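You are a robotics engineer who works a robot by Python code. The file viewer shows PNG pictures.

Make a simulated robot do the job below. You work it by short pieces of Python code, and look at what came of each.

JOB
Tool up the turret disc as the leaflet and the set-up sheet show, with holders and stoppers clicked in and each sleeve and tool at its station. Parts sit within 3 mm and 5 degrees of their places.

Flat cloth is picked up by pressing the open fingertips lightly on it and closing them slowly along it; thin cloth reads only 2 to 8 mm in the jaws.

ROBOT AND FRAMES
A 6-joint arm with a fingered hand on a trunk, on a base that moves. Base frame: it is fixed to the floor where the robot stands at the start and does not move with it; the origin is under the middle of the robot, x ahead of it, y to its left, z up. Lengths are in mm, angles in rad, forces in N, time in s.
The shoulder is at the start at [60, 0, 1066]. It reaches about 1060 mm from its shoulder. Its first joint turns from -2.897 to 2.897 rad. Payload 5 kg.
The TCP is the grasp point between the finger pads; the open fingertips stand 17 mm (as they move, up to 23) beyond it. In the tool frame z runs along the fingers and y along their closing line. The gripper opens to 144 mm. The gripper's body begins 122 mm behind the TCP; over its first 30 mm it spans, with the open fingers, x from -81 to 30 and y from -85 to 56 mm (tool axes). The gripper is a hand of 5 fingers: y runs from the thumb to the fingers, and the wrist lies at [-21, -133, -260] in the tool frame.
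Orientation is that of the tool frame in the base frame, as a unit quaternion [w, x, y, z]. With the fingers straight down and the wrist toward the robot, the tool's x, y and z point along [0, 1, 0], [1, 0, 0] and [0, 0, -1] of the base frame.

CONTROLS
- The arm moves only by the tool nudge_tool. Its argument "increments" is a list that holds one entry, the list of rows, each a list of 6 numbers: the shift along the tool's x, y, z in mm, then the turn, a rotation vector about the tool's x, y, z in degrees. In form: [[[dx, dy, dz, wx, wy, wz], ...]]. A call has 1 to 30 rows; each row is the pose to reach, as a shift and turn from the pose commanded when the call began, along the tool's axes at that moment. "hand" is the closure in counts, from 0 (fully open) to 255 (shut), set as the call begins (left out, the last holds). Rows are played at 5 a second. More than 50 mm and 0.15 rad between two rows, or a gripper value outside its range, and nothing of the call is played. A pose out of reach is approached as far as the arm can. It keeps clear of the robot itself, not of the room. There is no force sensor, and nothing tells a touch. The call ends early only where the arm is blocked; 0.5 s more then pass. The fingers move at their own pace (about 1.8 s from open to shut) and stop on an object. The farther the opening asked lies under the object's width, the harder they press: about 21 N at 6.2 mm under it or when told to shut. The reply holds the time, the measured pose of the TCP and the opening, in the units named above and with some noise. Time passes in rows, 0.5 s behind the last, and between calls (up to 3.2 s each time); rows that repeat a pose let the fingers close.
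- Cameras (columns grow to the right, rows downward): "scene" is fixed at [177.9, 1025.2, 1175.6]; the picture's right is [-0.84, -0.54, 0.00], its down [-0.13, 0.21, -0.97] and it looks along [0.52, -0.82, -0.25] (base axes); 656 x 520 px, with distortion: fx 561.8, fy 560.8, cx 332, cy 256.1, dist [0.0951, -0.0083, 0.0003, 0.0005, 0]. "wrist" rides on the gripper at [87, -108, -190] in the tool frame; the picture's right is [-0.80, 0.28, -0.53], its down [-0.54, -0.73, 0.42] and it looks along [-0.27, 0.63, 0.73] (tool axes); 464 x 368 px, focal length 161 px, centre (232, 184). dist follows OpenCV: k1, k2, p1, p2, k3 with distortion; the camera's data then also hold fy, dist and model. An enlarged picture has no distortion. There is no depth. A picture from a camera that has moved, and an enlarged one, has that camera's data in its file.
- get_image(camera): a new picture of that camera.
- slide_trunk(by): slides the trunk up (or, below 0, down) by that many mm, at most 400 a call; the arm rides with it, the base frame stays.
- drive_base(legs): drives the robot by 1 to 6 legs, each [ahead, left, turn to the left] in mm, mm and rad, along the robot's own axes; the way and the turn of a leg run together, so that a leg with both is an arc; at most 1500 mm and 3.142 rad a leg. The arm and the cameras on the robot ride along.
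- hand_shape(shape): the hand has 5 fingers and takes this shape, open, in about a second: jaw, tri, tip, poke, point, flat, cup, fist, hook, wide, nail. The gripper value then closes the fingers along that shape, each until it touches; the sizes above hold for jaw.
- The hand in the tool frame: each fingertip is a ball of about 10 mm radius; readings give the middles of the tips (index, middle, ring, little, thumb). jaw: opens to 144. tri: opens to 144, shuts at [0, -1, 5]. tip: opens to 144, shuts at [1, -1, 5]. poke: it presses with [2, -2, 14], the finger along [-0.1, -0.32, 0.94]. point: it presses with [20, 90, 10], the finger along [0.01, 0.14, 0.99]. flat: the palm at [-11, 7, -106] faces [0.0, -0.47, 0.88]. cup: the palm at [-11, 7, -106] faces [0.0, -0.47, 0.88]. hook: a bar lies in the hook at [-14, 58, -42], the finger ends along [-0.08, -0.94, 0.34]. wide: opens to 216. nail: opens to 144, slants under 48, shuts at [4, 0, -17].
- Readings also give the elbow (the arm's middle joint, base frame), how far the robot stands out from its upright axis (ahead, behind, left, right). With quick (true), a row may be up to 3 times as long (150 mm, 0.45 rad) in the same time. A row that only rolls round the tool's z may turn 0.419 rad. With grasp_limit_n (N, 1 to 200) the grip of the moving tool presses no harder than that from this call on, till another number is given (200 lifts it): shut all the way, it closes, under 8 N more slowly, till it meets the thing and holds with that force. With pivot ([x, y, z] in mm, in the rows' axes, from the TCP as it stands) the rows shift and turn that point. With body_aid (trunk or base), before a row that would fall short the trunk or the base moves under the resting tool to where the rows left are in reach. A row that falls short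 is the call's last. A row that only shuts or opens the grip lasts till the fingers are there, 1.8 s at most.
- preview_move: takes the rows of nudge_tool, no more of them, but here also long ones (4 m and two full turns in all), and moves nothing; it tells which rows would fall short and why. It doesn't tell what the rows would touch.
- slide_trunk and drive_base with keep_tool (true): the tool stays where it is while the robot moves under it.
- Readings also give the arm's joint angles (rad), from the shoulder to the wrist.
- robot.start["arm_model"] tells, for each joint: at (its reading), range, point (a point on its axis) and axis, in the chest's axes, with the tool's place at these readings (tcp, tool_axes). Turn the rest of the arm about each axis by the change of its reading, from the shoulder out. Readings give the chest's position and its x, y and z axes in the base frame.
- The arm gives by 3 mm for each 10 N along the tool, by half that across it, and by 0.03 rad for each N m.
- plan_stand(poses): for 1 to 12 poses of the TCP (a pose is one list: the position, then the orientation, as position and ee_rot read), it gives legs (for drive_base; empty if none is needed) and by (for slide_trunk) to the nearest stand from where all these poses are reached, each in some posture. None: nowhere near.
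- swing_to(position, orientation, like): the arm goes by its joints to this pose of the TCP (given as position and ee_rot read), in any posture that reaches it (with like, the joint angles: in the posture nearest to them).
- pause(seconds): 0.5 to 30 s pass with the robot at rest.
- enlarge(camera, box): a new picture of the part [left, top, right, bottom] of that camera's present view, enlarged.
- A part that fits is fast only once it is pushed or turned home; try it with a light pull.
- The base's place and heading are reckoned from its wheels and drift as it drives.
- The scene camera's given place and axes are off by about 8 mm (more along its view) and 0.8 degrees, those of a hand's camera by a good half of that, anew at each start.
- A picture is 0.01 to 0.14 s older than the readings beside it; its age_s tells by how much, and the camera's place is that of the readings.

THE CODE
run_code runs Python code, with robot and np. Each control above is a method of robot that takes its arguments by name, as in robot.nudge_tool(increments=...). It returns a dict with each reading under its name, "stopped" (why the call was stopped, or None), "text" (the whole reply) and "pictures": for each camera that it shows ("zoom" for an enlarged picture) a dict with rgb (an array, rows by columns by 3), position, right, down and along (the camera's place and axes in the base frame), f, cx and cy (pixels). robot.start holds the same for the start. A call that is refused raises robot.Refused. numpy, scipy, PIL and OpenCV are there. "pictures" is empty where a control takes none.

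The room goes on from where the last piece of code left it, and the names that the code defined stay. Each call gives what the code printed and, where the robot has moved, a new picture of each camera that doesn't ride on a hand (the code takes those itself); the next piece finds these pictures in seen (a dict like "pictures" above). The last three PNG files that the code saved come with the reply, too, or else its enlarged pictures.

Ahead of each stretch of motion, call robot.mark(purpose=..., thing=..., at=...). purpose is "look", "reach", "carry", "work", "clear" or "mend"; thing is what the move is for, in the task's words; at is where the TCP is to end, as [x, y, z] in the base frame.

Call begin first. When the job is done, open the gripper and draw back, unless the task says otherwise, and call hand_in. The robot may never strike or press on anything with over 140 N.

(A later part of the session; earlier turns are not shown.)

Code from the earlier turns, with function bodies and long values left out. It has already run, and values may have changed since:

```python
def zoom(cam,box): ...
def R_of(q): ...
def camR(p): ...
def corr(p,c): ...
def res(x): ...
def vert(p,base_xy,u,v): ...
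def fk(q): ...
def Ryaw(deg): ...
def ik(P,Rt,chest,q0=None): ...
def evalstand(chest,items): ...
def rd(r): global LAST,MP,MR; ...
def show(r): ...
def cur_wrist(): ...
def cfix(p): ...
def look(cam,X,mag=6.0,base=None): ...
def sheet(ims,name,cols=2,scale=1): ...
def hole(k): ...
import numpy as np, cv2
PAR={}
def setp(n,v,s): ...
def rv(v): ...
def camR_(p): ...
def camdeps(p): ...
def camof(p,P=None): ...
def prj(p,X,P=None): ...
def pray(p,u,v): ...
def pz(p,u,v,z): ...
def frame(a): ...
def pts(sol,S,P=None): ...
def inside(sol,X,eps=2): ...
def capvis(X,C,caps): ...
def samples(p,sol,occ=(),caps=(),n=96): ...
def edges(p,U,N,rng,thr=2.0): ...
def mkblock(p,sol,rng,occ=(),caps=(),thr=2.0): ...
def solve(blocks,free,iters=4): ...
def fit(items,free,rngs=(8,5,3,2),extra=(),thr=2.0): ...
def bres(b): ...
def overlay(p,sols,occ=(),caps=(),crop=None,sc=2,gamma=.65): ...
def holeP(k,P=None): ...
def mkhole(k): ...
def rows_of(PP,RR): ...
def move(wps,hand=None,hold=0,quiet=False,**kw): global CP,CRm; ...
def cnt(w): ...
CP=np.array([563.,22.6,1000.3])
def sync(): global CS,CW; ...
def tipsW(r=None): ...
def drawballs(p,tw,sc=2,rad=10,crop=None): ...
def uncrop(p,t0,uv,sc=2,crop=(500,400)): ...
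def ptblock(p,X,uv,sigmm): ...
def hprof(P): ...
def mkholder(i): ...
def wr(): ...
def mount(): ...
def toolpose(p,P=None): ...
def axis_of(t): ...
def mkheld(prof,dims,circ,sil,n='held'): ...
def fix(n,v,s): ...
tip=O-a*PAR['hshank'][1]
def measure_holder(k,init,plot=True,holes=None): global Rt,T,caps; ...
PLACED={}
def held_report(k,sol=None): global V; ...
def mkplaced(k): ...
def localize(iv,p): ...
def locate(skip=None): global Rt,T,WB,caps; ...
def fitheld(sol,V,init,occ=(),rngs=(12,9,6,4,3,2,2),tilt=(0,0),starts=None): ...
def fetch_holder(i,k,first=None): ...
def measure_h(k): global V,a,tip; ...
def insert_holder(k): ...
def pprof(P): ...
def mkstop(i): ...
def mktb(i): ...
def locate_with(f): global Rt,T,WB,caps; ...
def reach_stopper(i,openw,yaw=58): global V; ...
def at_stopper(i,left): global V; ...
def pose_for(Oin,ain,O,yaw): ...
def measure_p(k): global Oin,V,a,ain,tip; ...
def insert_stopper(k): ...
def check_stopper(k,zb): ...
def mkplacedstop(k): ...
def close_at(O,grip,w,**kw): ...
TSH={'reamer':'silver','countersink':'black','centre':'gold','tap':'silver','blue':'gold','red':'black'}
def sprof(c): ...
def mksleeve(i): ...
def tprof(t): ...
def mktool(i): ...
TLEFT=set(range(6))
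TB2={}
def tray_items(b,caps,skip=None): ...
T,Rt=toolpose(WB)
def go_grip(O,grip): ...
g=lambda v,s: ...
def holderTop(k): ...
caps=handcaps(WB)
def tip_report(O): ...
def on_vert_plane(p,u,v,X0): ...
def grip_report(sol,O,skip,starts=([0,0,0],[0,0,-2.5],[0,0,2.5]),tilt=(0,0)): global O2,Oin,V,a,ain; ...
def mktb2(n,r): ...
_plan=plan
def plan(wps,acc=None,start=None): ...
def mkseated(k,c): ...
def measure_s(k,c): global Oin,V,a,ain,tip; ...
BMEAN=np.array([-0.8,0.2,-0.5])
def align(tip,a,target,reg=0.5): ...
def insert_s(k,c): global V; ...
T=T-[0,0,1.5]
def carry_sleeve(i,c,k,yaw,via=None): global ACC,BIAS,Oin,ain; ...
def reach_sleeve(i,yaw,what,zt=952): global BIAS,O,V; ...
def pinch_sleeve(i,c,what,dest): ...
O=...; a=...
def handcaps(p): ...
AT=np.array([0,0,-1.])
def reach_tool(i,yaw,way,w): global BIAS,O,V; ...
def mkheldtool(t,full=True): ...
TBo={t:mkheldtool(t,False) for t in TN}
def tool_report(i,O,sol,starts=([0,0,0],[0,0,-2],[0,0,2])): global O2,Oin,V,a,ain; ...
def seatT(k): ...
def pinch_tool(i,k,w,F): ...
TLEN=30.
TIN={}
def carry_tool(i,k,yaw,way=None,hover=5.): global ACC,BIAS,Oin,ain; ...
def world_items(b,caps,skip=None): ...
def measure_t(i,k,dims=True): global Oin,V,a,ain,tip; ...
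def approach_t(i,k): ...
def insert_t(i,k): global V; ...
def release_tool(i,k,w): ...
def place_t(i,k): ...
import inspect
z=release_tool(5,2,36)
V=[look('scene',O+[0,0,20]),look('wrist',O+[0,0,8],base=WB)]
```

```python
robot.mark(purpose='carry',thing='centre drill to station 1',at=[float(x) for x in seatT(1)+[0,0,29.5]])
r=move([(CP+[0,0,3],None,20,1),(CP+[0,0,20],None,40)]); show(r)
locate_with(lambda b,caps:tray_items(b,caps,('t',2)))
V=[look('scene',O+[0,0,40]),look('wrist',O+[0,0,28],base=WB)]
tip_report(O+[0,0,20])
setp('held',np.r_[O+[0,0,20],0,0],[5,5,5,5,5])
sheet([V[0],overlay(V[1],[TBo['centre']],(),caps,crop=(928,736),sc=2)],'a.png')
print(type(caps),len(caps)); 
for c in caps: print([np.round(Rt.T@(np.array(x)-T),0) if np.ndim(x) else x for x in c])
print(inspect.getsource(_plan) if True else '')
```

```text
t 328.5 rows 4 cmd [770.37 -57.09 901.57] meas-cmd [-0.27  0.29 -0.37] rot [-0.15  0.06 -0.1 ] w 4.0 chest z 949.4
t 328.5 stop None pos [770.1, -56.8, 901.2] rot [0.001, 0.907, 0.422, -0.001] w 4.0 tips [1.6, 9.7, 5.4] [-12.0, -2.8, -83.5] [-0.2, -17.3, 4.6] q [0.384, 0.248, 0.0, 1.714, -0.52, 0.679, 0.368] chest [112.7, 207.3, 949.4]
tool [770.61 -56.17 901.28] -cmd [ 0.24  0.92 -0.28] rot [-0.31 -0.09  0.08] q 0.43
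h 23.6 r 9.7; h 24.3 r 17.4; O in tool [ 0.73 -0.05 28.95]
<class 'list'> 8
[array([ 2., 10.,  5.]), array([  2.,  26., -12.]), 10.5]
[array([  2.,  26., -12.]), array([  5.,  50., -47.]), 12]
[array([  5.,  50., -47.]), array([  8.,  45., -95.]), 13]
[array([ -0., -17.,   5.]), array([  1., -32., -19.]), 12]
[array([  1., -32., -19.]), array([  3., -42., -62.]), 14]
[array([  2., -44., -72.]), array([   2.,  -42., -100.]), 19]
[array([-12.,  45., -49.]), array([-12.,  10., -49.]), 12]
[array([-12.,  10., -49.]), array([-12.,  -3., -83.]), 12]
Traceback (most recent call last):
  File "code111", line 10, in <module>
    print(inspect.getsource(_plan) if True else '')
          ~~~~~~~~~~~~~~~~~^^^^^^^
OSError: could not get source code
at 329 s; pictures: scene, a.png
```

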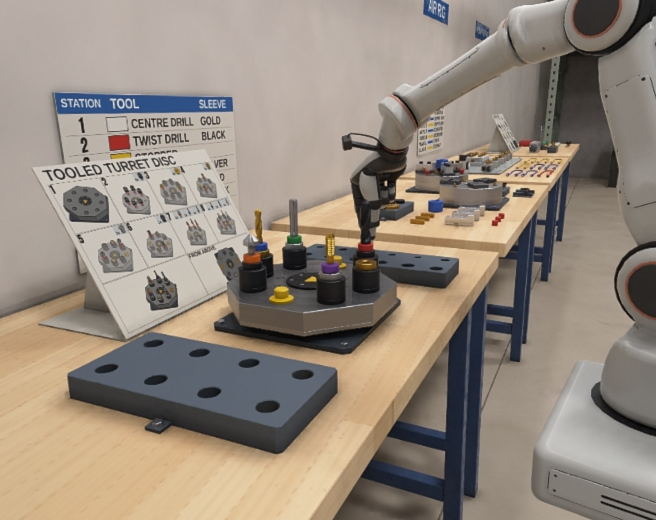

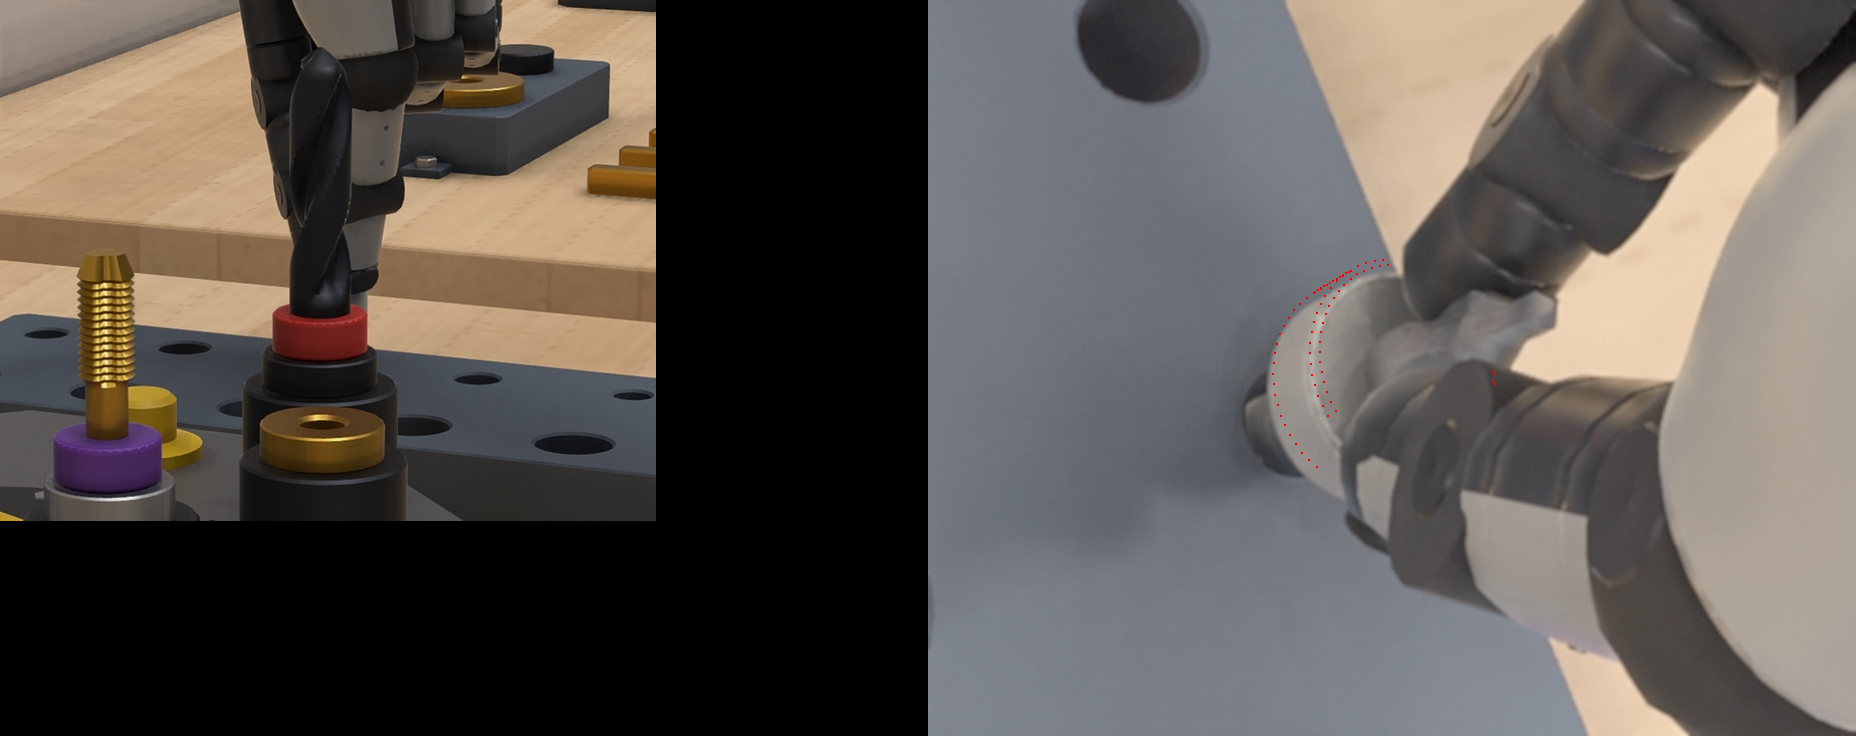

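```python
HC=[(Rt.T@(np.array(c[0])-T),Rt.T@(np.array(c[1])-T),c[2]) for c in caps]
for x,dz,tp in((-36,-6,[-36,-9,-85]),(-58,-12,[-52,-11,-88])):
    HC+=[(np.array([x,45,-49+dz]),np.array([x,10,-49+dz]),12),(np.array([x,10,-49+dz]),np.array(tp,float),12),(np.array([x,45,-49+dz]),np.array([x,45,-110.]),13)]
HC+=[(np.array([0.8,-1,0.]),np.array([0.8,-1,59.]),7),(np.array([0.8,-1,22.]),np.array([0.8,-1,24.]),14)]
OB={6:(50,17),5:(74,7),4:(85,8),8:(60,8),2:(92,9.5)}
def clear(Ps,Rs,HC=HC):
    out={}
    pts=np.concatenate([np.c_[np.linspace(a_,b_,8),np.full(8,r_)] for a_,b_,r_ in HC])
    for k,(h,r_) in OB.items():
        S=seatT(k); best=(1e9,)
        for n,(P,R) in enumerate(zip(Ps,Rs)):
            W=pts[:,:3]@R.T+P; dr=np.maximum(np.linalg.norm(W[:,:2]-S[:2],axis=1)-r_,0); dz=np.maximum(W[:,2]-S[2]-h,0)
            d=np.hypot(dr,dz)-pts[:,3]; j=d.argmin()
            if d[j]<best[0]: best=(round(d[j],1),n,j//8)
        out[k]=best
    return out
Oin=np.array([0.8,-1.1,29.6]); ain=AT.copy(); BIAS=BMEAN.copy()
def route(yaw):
    Ph,Rd=pose_for(Oin,ain,seatT(1)+[0,0,TLEN+5],yaw); p0=CP.copy(); zc=Ph[2]+10; up=17
    d=np.array([714,170])-CP[:2]; d/=np.linalg.norm(d)
    return [(p0+[0,0,up],None,45),(np.r_[p0[:2],max(zc-45,p0[2]+up+20)],None,140,22),(np.r_[p0[:2]+d*50,zc],None,180,25),
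            (np.r_[714,170,zc],Ryaw(yaw-25),200,35),(np.r_[703,266,zc],Rd,170,45),(np.r_[Ph[:2],zc],Rd,170,8),(Ph,None,60)],Ph,Rd
for yaw in (40,45,50,55):
    ws,Ph,Rd=route(yaw); pl=plan(ws,acc=350.)
    Ps,Rs=pl[0],pl[1]
    Pd=np.concatenate([np.linspace(Ps[j],Ps[j+1],5) for j in range(len(Ps)-1)]); Rdn=[Rs[j] for j in range(len(Ps)-1) for _ in range(5)]
    print(yaw,len(Ps),clear(Pd,Rdn)); print('   seated',clear([Ph-[0,0,36]],[Rd]))
ws,Ph,Rd=route(50); Ps,Rs=plan(ws,acc=350.)[:2]
print(np.round(Ps,0))
rows=rows_of(Ps,Rs) if rows_of.__code__.co_argcount==2 else None
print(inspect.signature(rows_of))
```

```text
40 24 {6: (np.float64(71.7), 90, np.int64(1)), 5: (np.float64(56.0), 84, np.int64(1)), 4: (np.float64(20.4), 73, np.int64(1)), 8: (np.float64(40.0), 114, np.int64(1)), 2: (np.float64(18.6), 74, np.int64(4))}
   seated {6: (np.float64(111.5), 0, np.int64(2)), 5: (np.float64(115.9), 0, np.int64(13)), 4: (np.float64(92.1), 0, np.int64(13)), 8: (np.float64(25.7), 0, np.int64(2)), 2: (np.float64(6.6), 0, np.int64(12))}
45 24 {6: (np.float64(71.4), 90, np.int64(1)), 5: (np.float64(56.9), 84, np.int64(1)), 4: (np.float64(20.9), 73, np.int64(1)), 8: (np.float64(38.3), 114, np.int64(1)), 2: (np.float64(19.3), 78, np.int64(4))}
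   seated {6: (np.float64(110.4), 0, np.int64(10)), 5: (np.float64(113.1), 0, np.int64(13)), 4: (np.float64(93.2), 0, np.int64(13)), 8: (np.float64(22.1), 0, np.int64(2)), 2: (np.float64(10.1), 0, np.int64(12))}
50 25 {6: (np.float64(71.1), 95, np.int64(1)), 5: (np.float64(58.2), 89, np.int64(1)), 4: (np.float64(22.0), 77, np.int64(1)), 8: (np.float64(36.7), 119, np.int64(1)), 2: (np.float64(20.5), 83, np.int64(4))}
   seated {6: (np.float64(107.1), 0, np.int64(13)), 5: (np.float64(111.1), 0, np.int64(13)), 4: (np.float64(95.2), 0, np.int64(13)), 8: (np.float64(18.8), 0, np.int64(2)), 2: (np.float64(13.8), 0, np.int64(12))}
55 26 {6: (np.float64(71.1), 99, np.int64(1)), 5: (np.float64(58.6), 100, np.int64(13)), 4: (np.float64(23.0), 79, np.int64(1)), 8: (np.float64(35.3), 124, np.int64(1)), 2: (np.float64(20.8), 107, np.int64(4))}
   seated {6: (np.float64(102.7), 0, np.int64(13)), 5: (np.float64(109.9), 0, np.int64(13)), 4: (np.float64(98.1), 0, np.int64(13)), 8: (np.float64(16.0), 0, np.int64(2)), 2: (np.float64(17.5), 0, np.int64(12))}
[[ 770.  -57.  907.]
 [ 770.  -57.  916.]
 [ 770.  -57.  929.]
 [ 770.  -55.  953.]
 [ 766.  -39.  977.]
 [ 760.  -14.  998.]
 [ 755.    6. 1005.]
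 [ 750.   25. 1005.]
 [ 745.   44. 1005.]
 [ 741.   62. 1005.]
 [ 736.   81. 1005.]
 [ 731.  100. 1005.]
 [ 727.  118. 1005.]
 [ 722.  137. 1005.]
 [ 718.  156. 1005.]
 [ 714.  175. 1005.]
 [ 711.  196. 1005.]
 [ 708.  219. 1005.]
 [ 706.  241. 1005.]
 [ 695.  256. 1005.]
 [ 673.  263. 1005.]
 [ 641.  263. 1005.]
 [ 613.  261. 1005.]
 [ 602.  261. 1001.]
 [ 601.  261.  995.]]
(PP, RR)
at 329 s; pictures: none, as the robot has not moved
```

```python
ws,Ph,Rd=route(52); Ps,Rs=plan(ws,acc=350.)[:2]
rows=rows_of(Ps,Rs)
pv=robot.preview_move(increments=[np.asarray(rows).reshape(-1,6).tolist()]); print(pv['text'][:600])
```

```text
every row is in reach
fingertips at the last pose, as now bent (base frame): [[606.0, 270.0, 989.0], [609.0, 251.0, 1078.0], [626.0, 234.0, 1088.0], [638.0, 222.0, 1095.0], [591.0, 247.0, 991.0]]
at 329 s; pictures: scene
```

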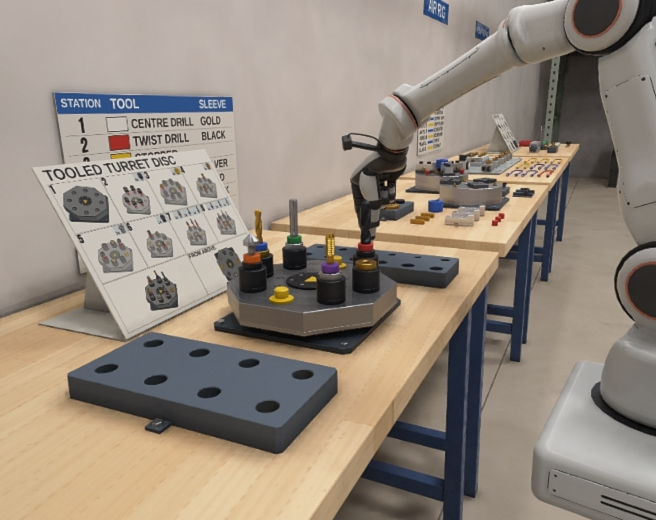

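```python
ACC=350.; move(ws); ACC=450.
TLEFT.discard(2); TB2['tl2']=mktb2('tl2',PAR['bore_'+TSH['centre']][0]+0.65)
measure_t(2,1); show(LAST)
```

```text
t 334.4 rows 25 cmd [601.16 260.7  994.61] meas-cmd [ 1.74 -0.   -0.71] rot [-0.07  0.51 -0.43] w 4.0 chest z 949.4
tool [600.62 260.43 994.2 ] -cmd [-0.55 -0.27 -0.41] rot [ 0.08  0.49 -0.23] q 0.37
held fit n 245 / 309 med 0.33 sd [0.08 0.08 0.08 0.39 0.33]
shank [ 6.1  30.18  1.04] tip-hole [-2.2  -4.15  5.55] tilt [-3.35  2.27] sd [0.04 0.04 0.06 0.12 0.12] in tool [ 0.38 -3.26 29.06] [ 0.01  0.07 -1.  ]
t 334.4 stop None pos [602.9, 260.7, 993.9] rot [-0.004, 0.329, 0.944, -0.002] w 4.0 tips [1.6, 9.7, 5.4] [-12.0, -2.8, -83.5] [0.3, -14.2, 4.0] q [0.175, -0.216, 0.0, 2.0, 0.264, 1.312, -1.66] chest [112.1, 207.9, 949.4]
at 334 s; pictures: scene, a.png
```

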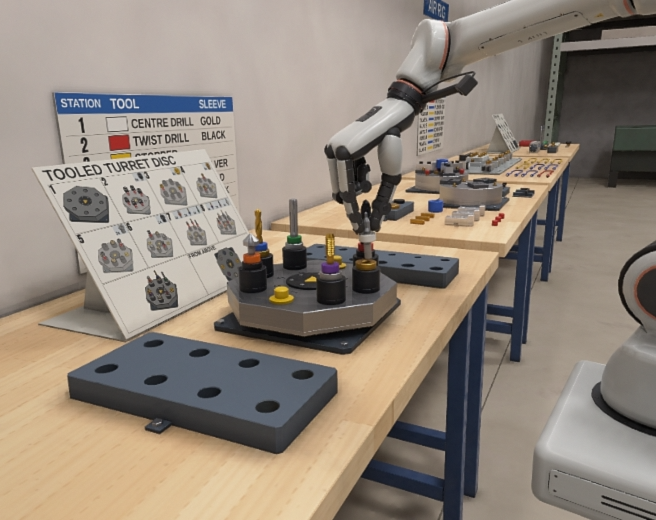

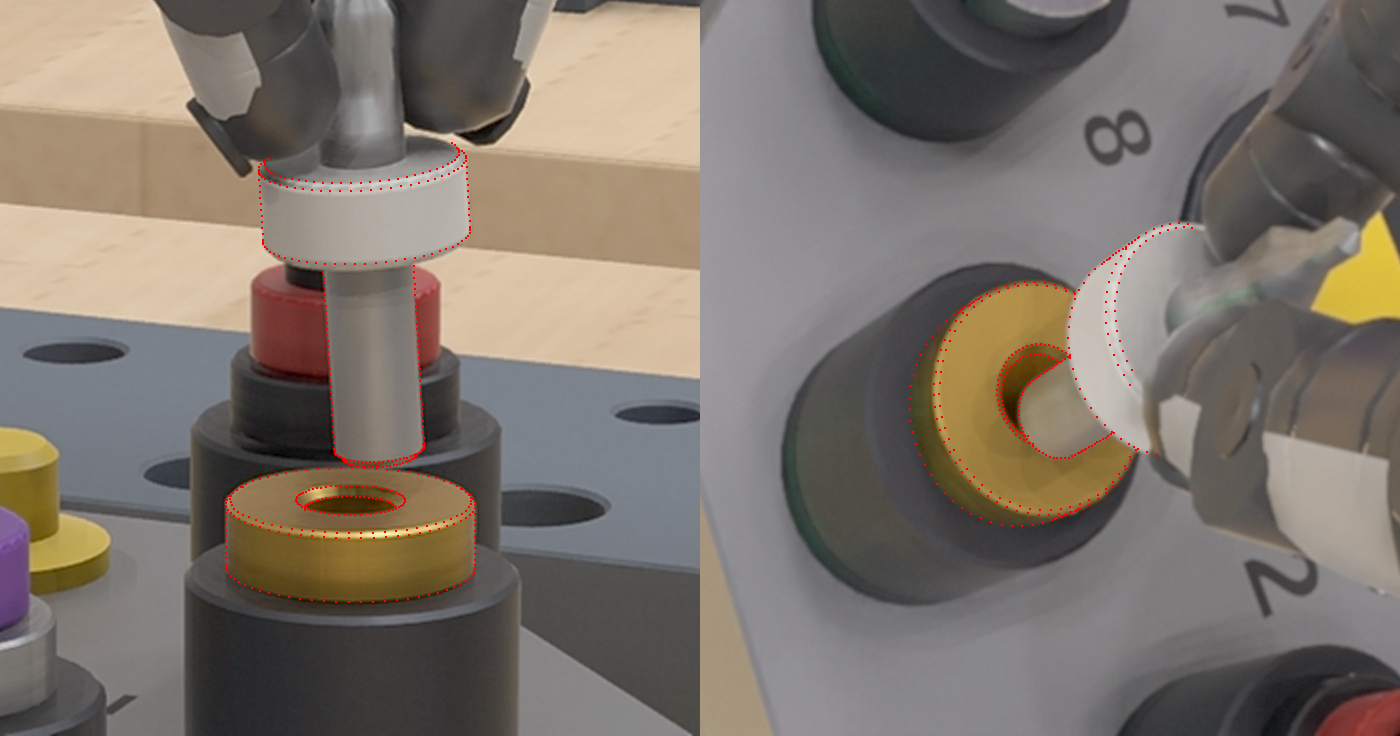

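```python
P1,R1=align(tip,a,seatT(1)+[0,0,3.0])
c=clear([P1-[0,0,34.5]],[R1]); print(c)
if min(v[0] for v in c.values())>9:
    place_t(2,1)
```

```text
{6: (np.float64(109.7), 0, np.int64(13)), 5: (np.float64(113.8), 0, np.int64(13)), 4: (np.float64(97.4), 0, np.int64(13)), 8: (np.float64(20.7), 0, np.int64(2)), 2: (np.float64(10.8), 0, np.int64(12))}
t 335.8 rows 5 cmd [601.14 261.15 992.35] meas-cmd [ 1.66 -0.45  0.45] rot [-0.18 -0.15 -0.07] w 4.0 chest z 949.8
tool [601.11 259.96 992.04] -cmd [-0.03 -1.19 -0.31] rot [-0.13  0.1  -0.19] q 0.40
held fit n 247 / 311 med 0.30 sd [0.07 0.08 0.08 0.38 0.3 ]
shank [ 6.1  30.18  1.04] tip-hole [ 0.88 -1.52  3.32] tilt [-0.43 -0.31] sd [0.04 0.04 0.04 0.12 0.1 ] in tool [ 0.47 -3.36 28.87] [ 0.01  0.07 -1.  ]
not inserted
at 336 s; pictures: scene, a.png
```

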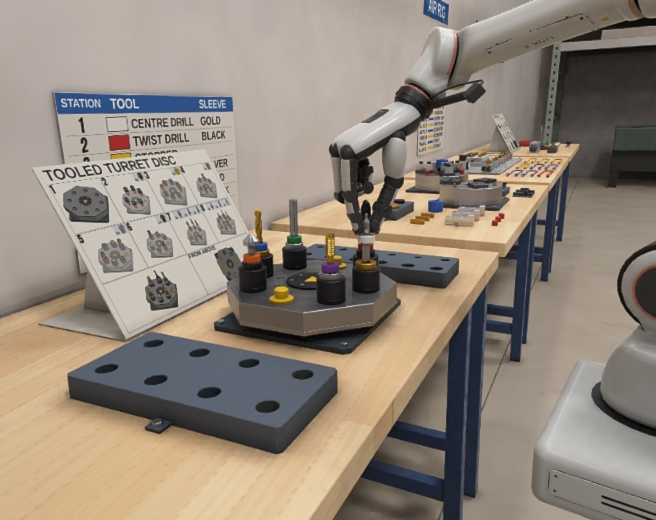

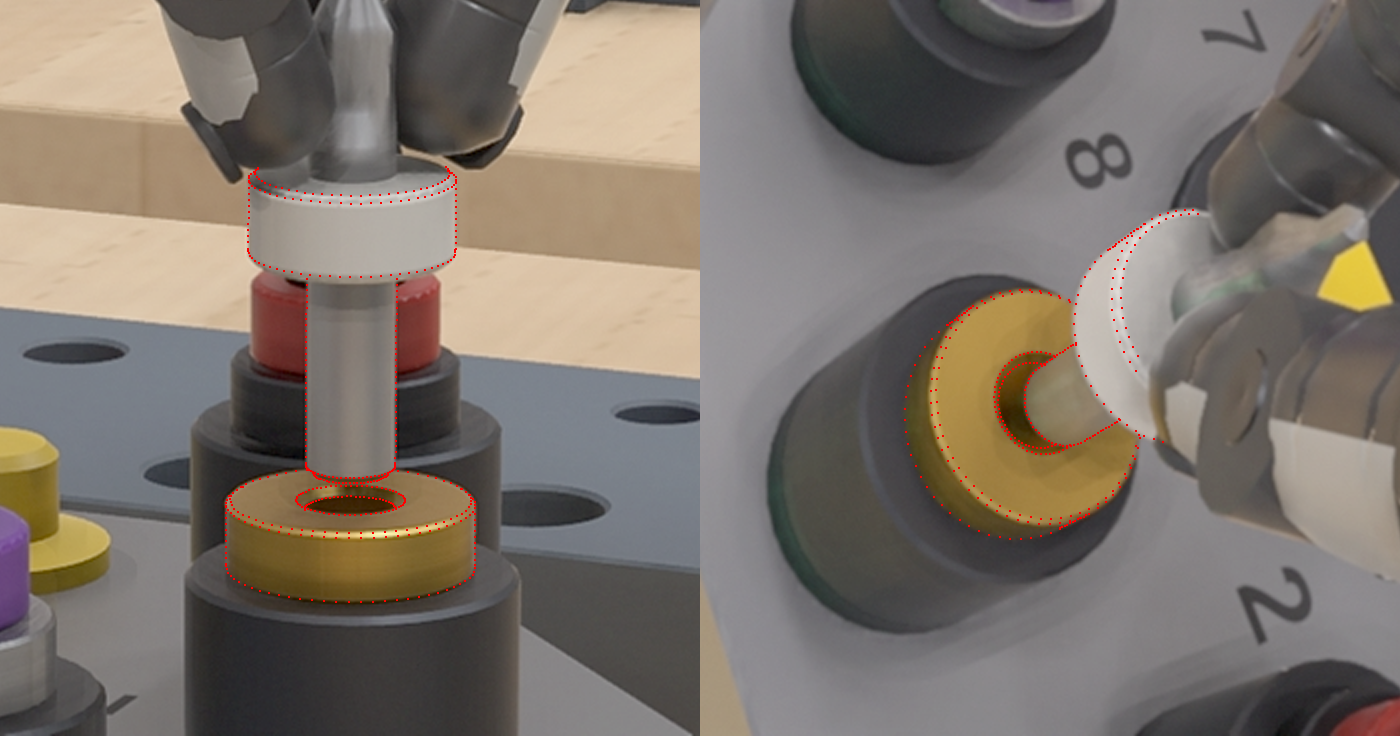

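```python
insert_t(2,1)
```

```text
t 337.9 rows 9 cmd [600.78 261.88 957.7 ] meas-cmd [ 0.62 -0.98  1.2 ] rot [-0.13 -0.14 -0.31] w 4.0 chest z 949.9
tool [599.87 261.05 958.72] -cmd [-0.91 -0.83  1.03] rot [-0.06 -0.1  -0.23] q 0.38
held fit n 225 / 304 med 0.30 sd [0.08 0.09 0.09 0.43 0.34]
part-seat [-0.52  0.2  -0.02] tilt [0.73 0.37] in tool [ 0.51 -3.22 29.08]
OK
at 338 s; pictures: scene, b.png
```

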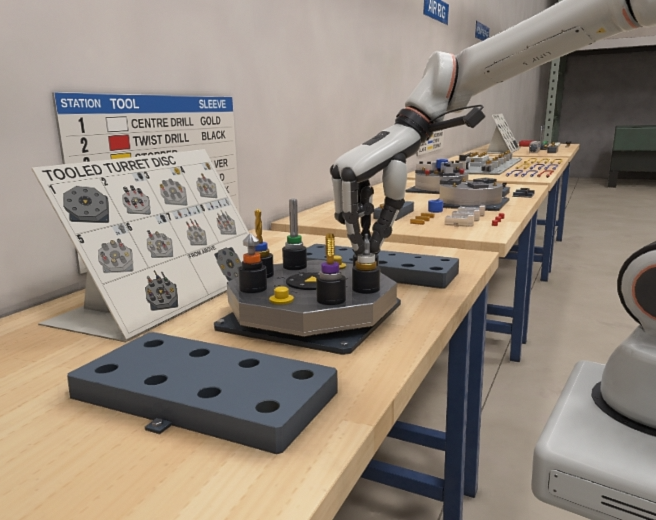

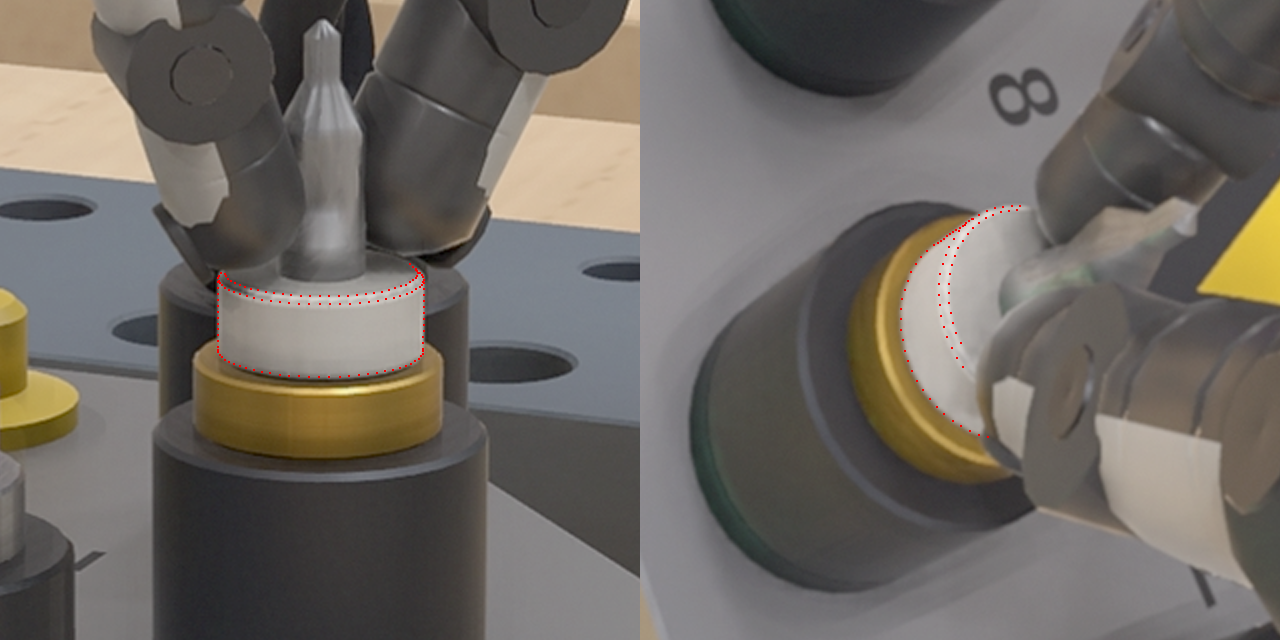

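```python
Pend=np.array([530.,255.,1125.])
ws=[(CP+[0,0,30],None,70,5),(np.r_[CP[:2],1075],None,150,25),(Pend,Ryaw(35),160)]
Ps,Rs=plan(ws)[:2]; print(len(Ps),clear(Ps,Rs,HC[:-2]))
pv=robot.preview_move(increments=[np.asarray(rows_of(Ps,Rs)).reshape(-1,6).tolist()]); print(pv['text'][:400])
if pv['text'].startswith('every row'):
    robot.mark(purpose='clear',thing='centre drill at station 1',at=[float(x) for x in Pend])
    r=move([],hand=cnt(28),quiet=True); print('w',r['gripper_width'])
    if r['gripper_width']<21: r=move([],hand=cnt(28),quiet=True); print('w',r['gripper_width'])
    if r['gripper_width']>=21:
        r=move(ws); show(r)
        v1=look('scene',np.array([700,273,950.]),mag=3.2); v2=look('wrist',np.array([700,273,930.]),mag=3.0)
        sheet([v1,v2],'a.png',scale=1.5)
```

```text
10 {6: (np.float64(112.4), 0, np.int64(13)), 5: (np.float64(115.1), 0, np.int64(13)), 4: (np.float64(98.2), 0, np.int64(13)), 8: (np.float64(24.3), 0, np.int64(1)), 2: (np.float64(15.1), 0, np.int64(12))}
every row is in reach
fingertips at the last pose, as now bent (base frame): [[538.0, 263.0, 1119.0], [535.0, 244.0, 1208.0], [546.0, 222.0, 1218.0], [554.0, 208.0, 1225.0], [517.0, 246.0, 1121.0]]
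w 27.5
t 342.2 rows 10 cmd [ 530.  255. 1125.] meas-cmd [ 1.1 -1.1  2.1] rot [-0.11 -0.2  -0.03] w 27.6 chest z 949.9
t 342.2 stop None pos [531.1, 253.9, 1127.1] rot [0.002, 0.462, 0.887, 0.0] w 27.6 tips [-0.3, 25.1, 6.3] [-12.1, -5.4, -68.1] [-0.3, -26.5, 4.7] q [0.18, -0.49, 0.0, 1.892, 0.017, 1.525, -1.265] chest [111.6, 207.6, 949.9]
at 342 s; pictures: scene, a.png
```

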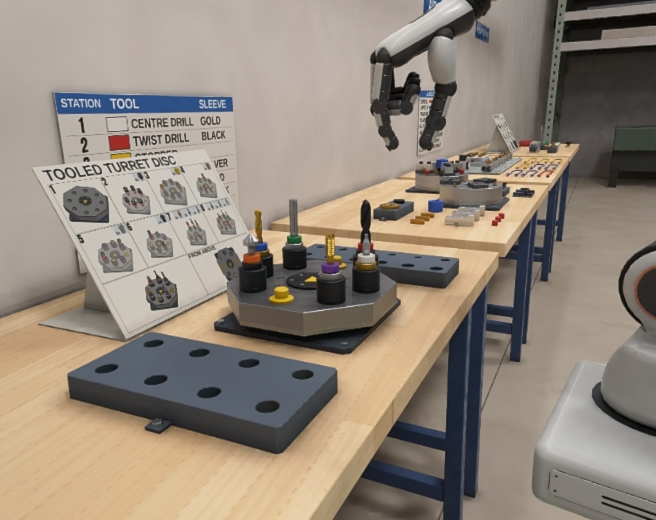

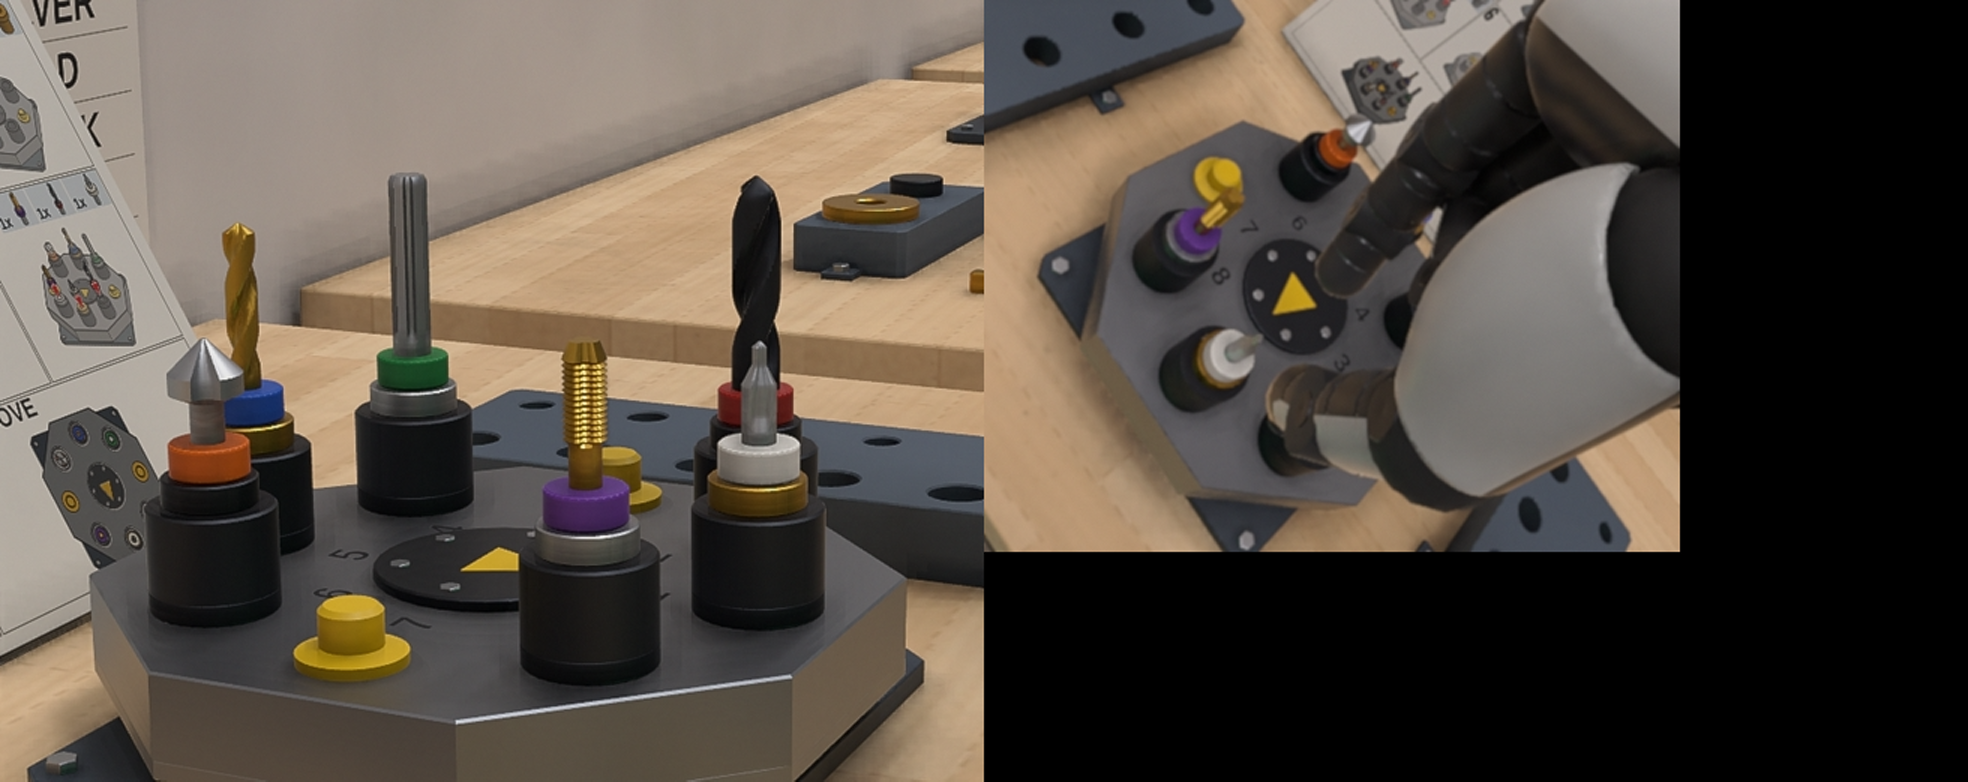

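```python
ims=[]
ST={1:'centre',2:'red',4:'reamer',5:'blue',6:'countersink',8:'tap'}
for k,t in ST.items():
    H=seatT(k); v=look('scene',H+[0,0,15])
    oc=list(PLACED.values())+[TIN[j] for j in TIN if j!=k]
    setp('held',np.r_[H,0,0],[5,5,5,5,5])
    ims.append(overlay(v,[TBo[t]],oc,(),crop=(600,800),sc=2))
sheet(ims,'a.png',cols=3)
z1=zoom('scene',[30,80,250,255]); z2=zoom('scene',[110,190,280,325])
sheet([z1,z2],'b.png',scale=1.4)
```

```text
at 342 s; pictures: a.png, b.png
```

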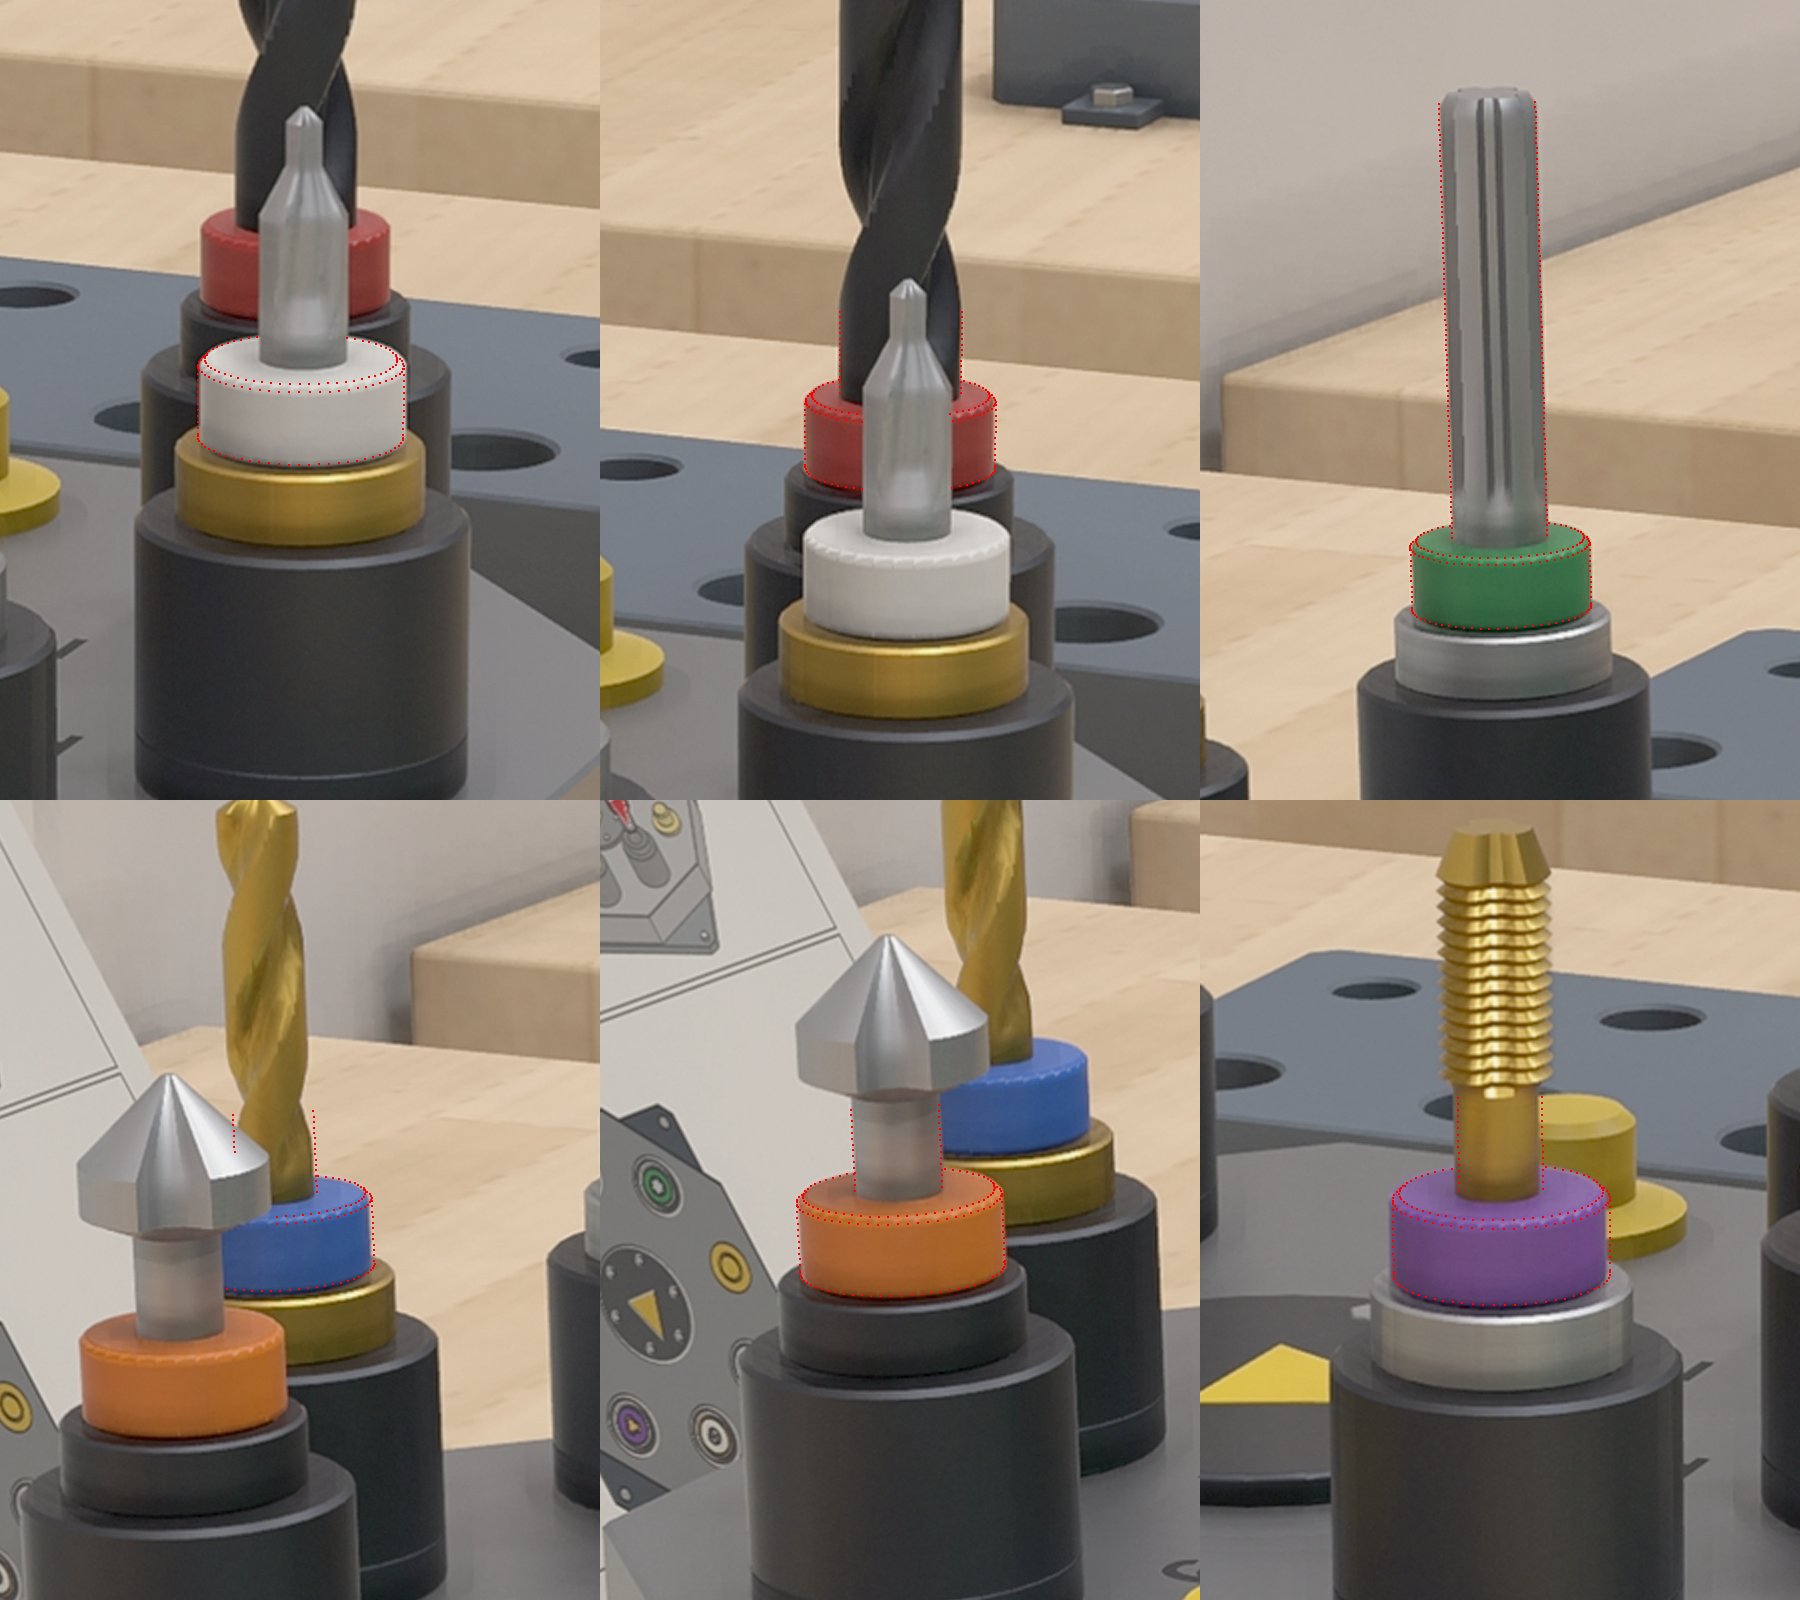

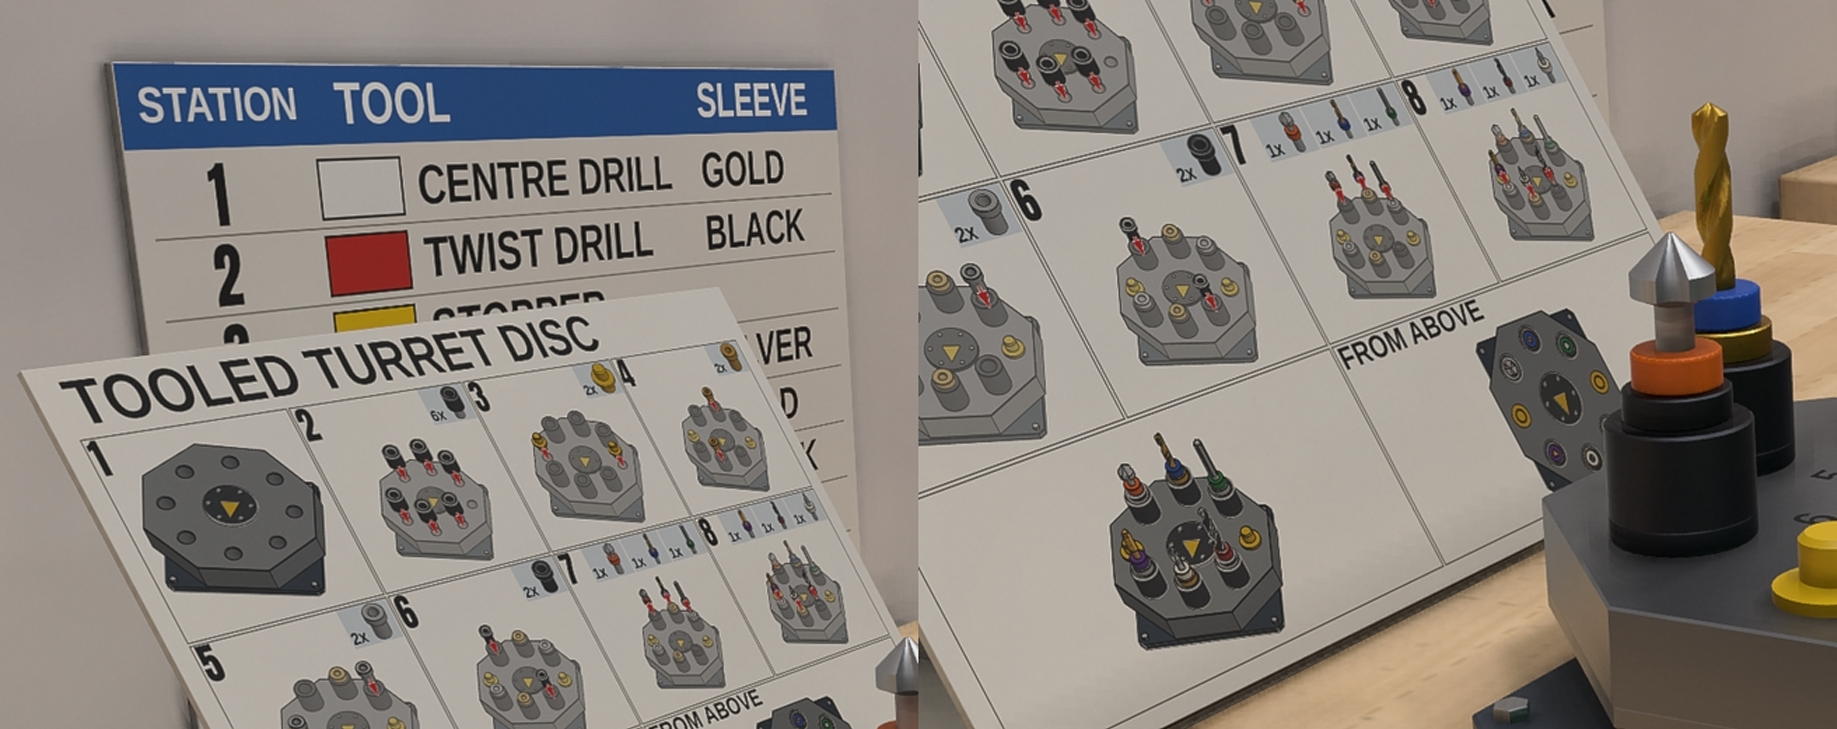

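Request:
hand_in()

```text
Handed in.
```

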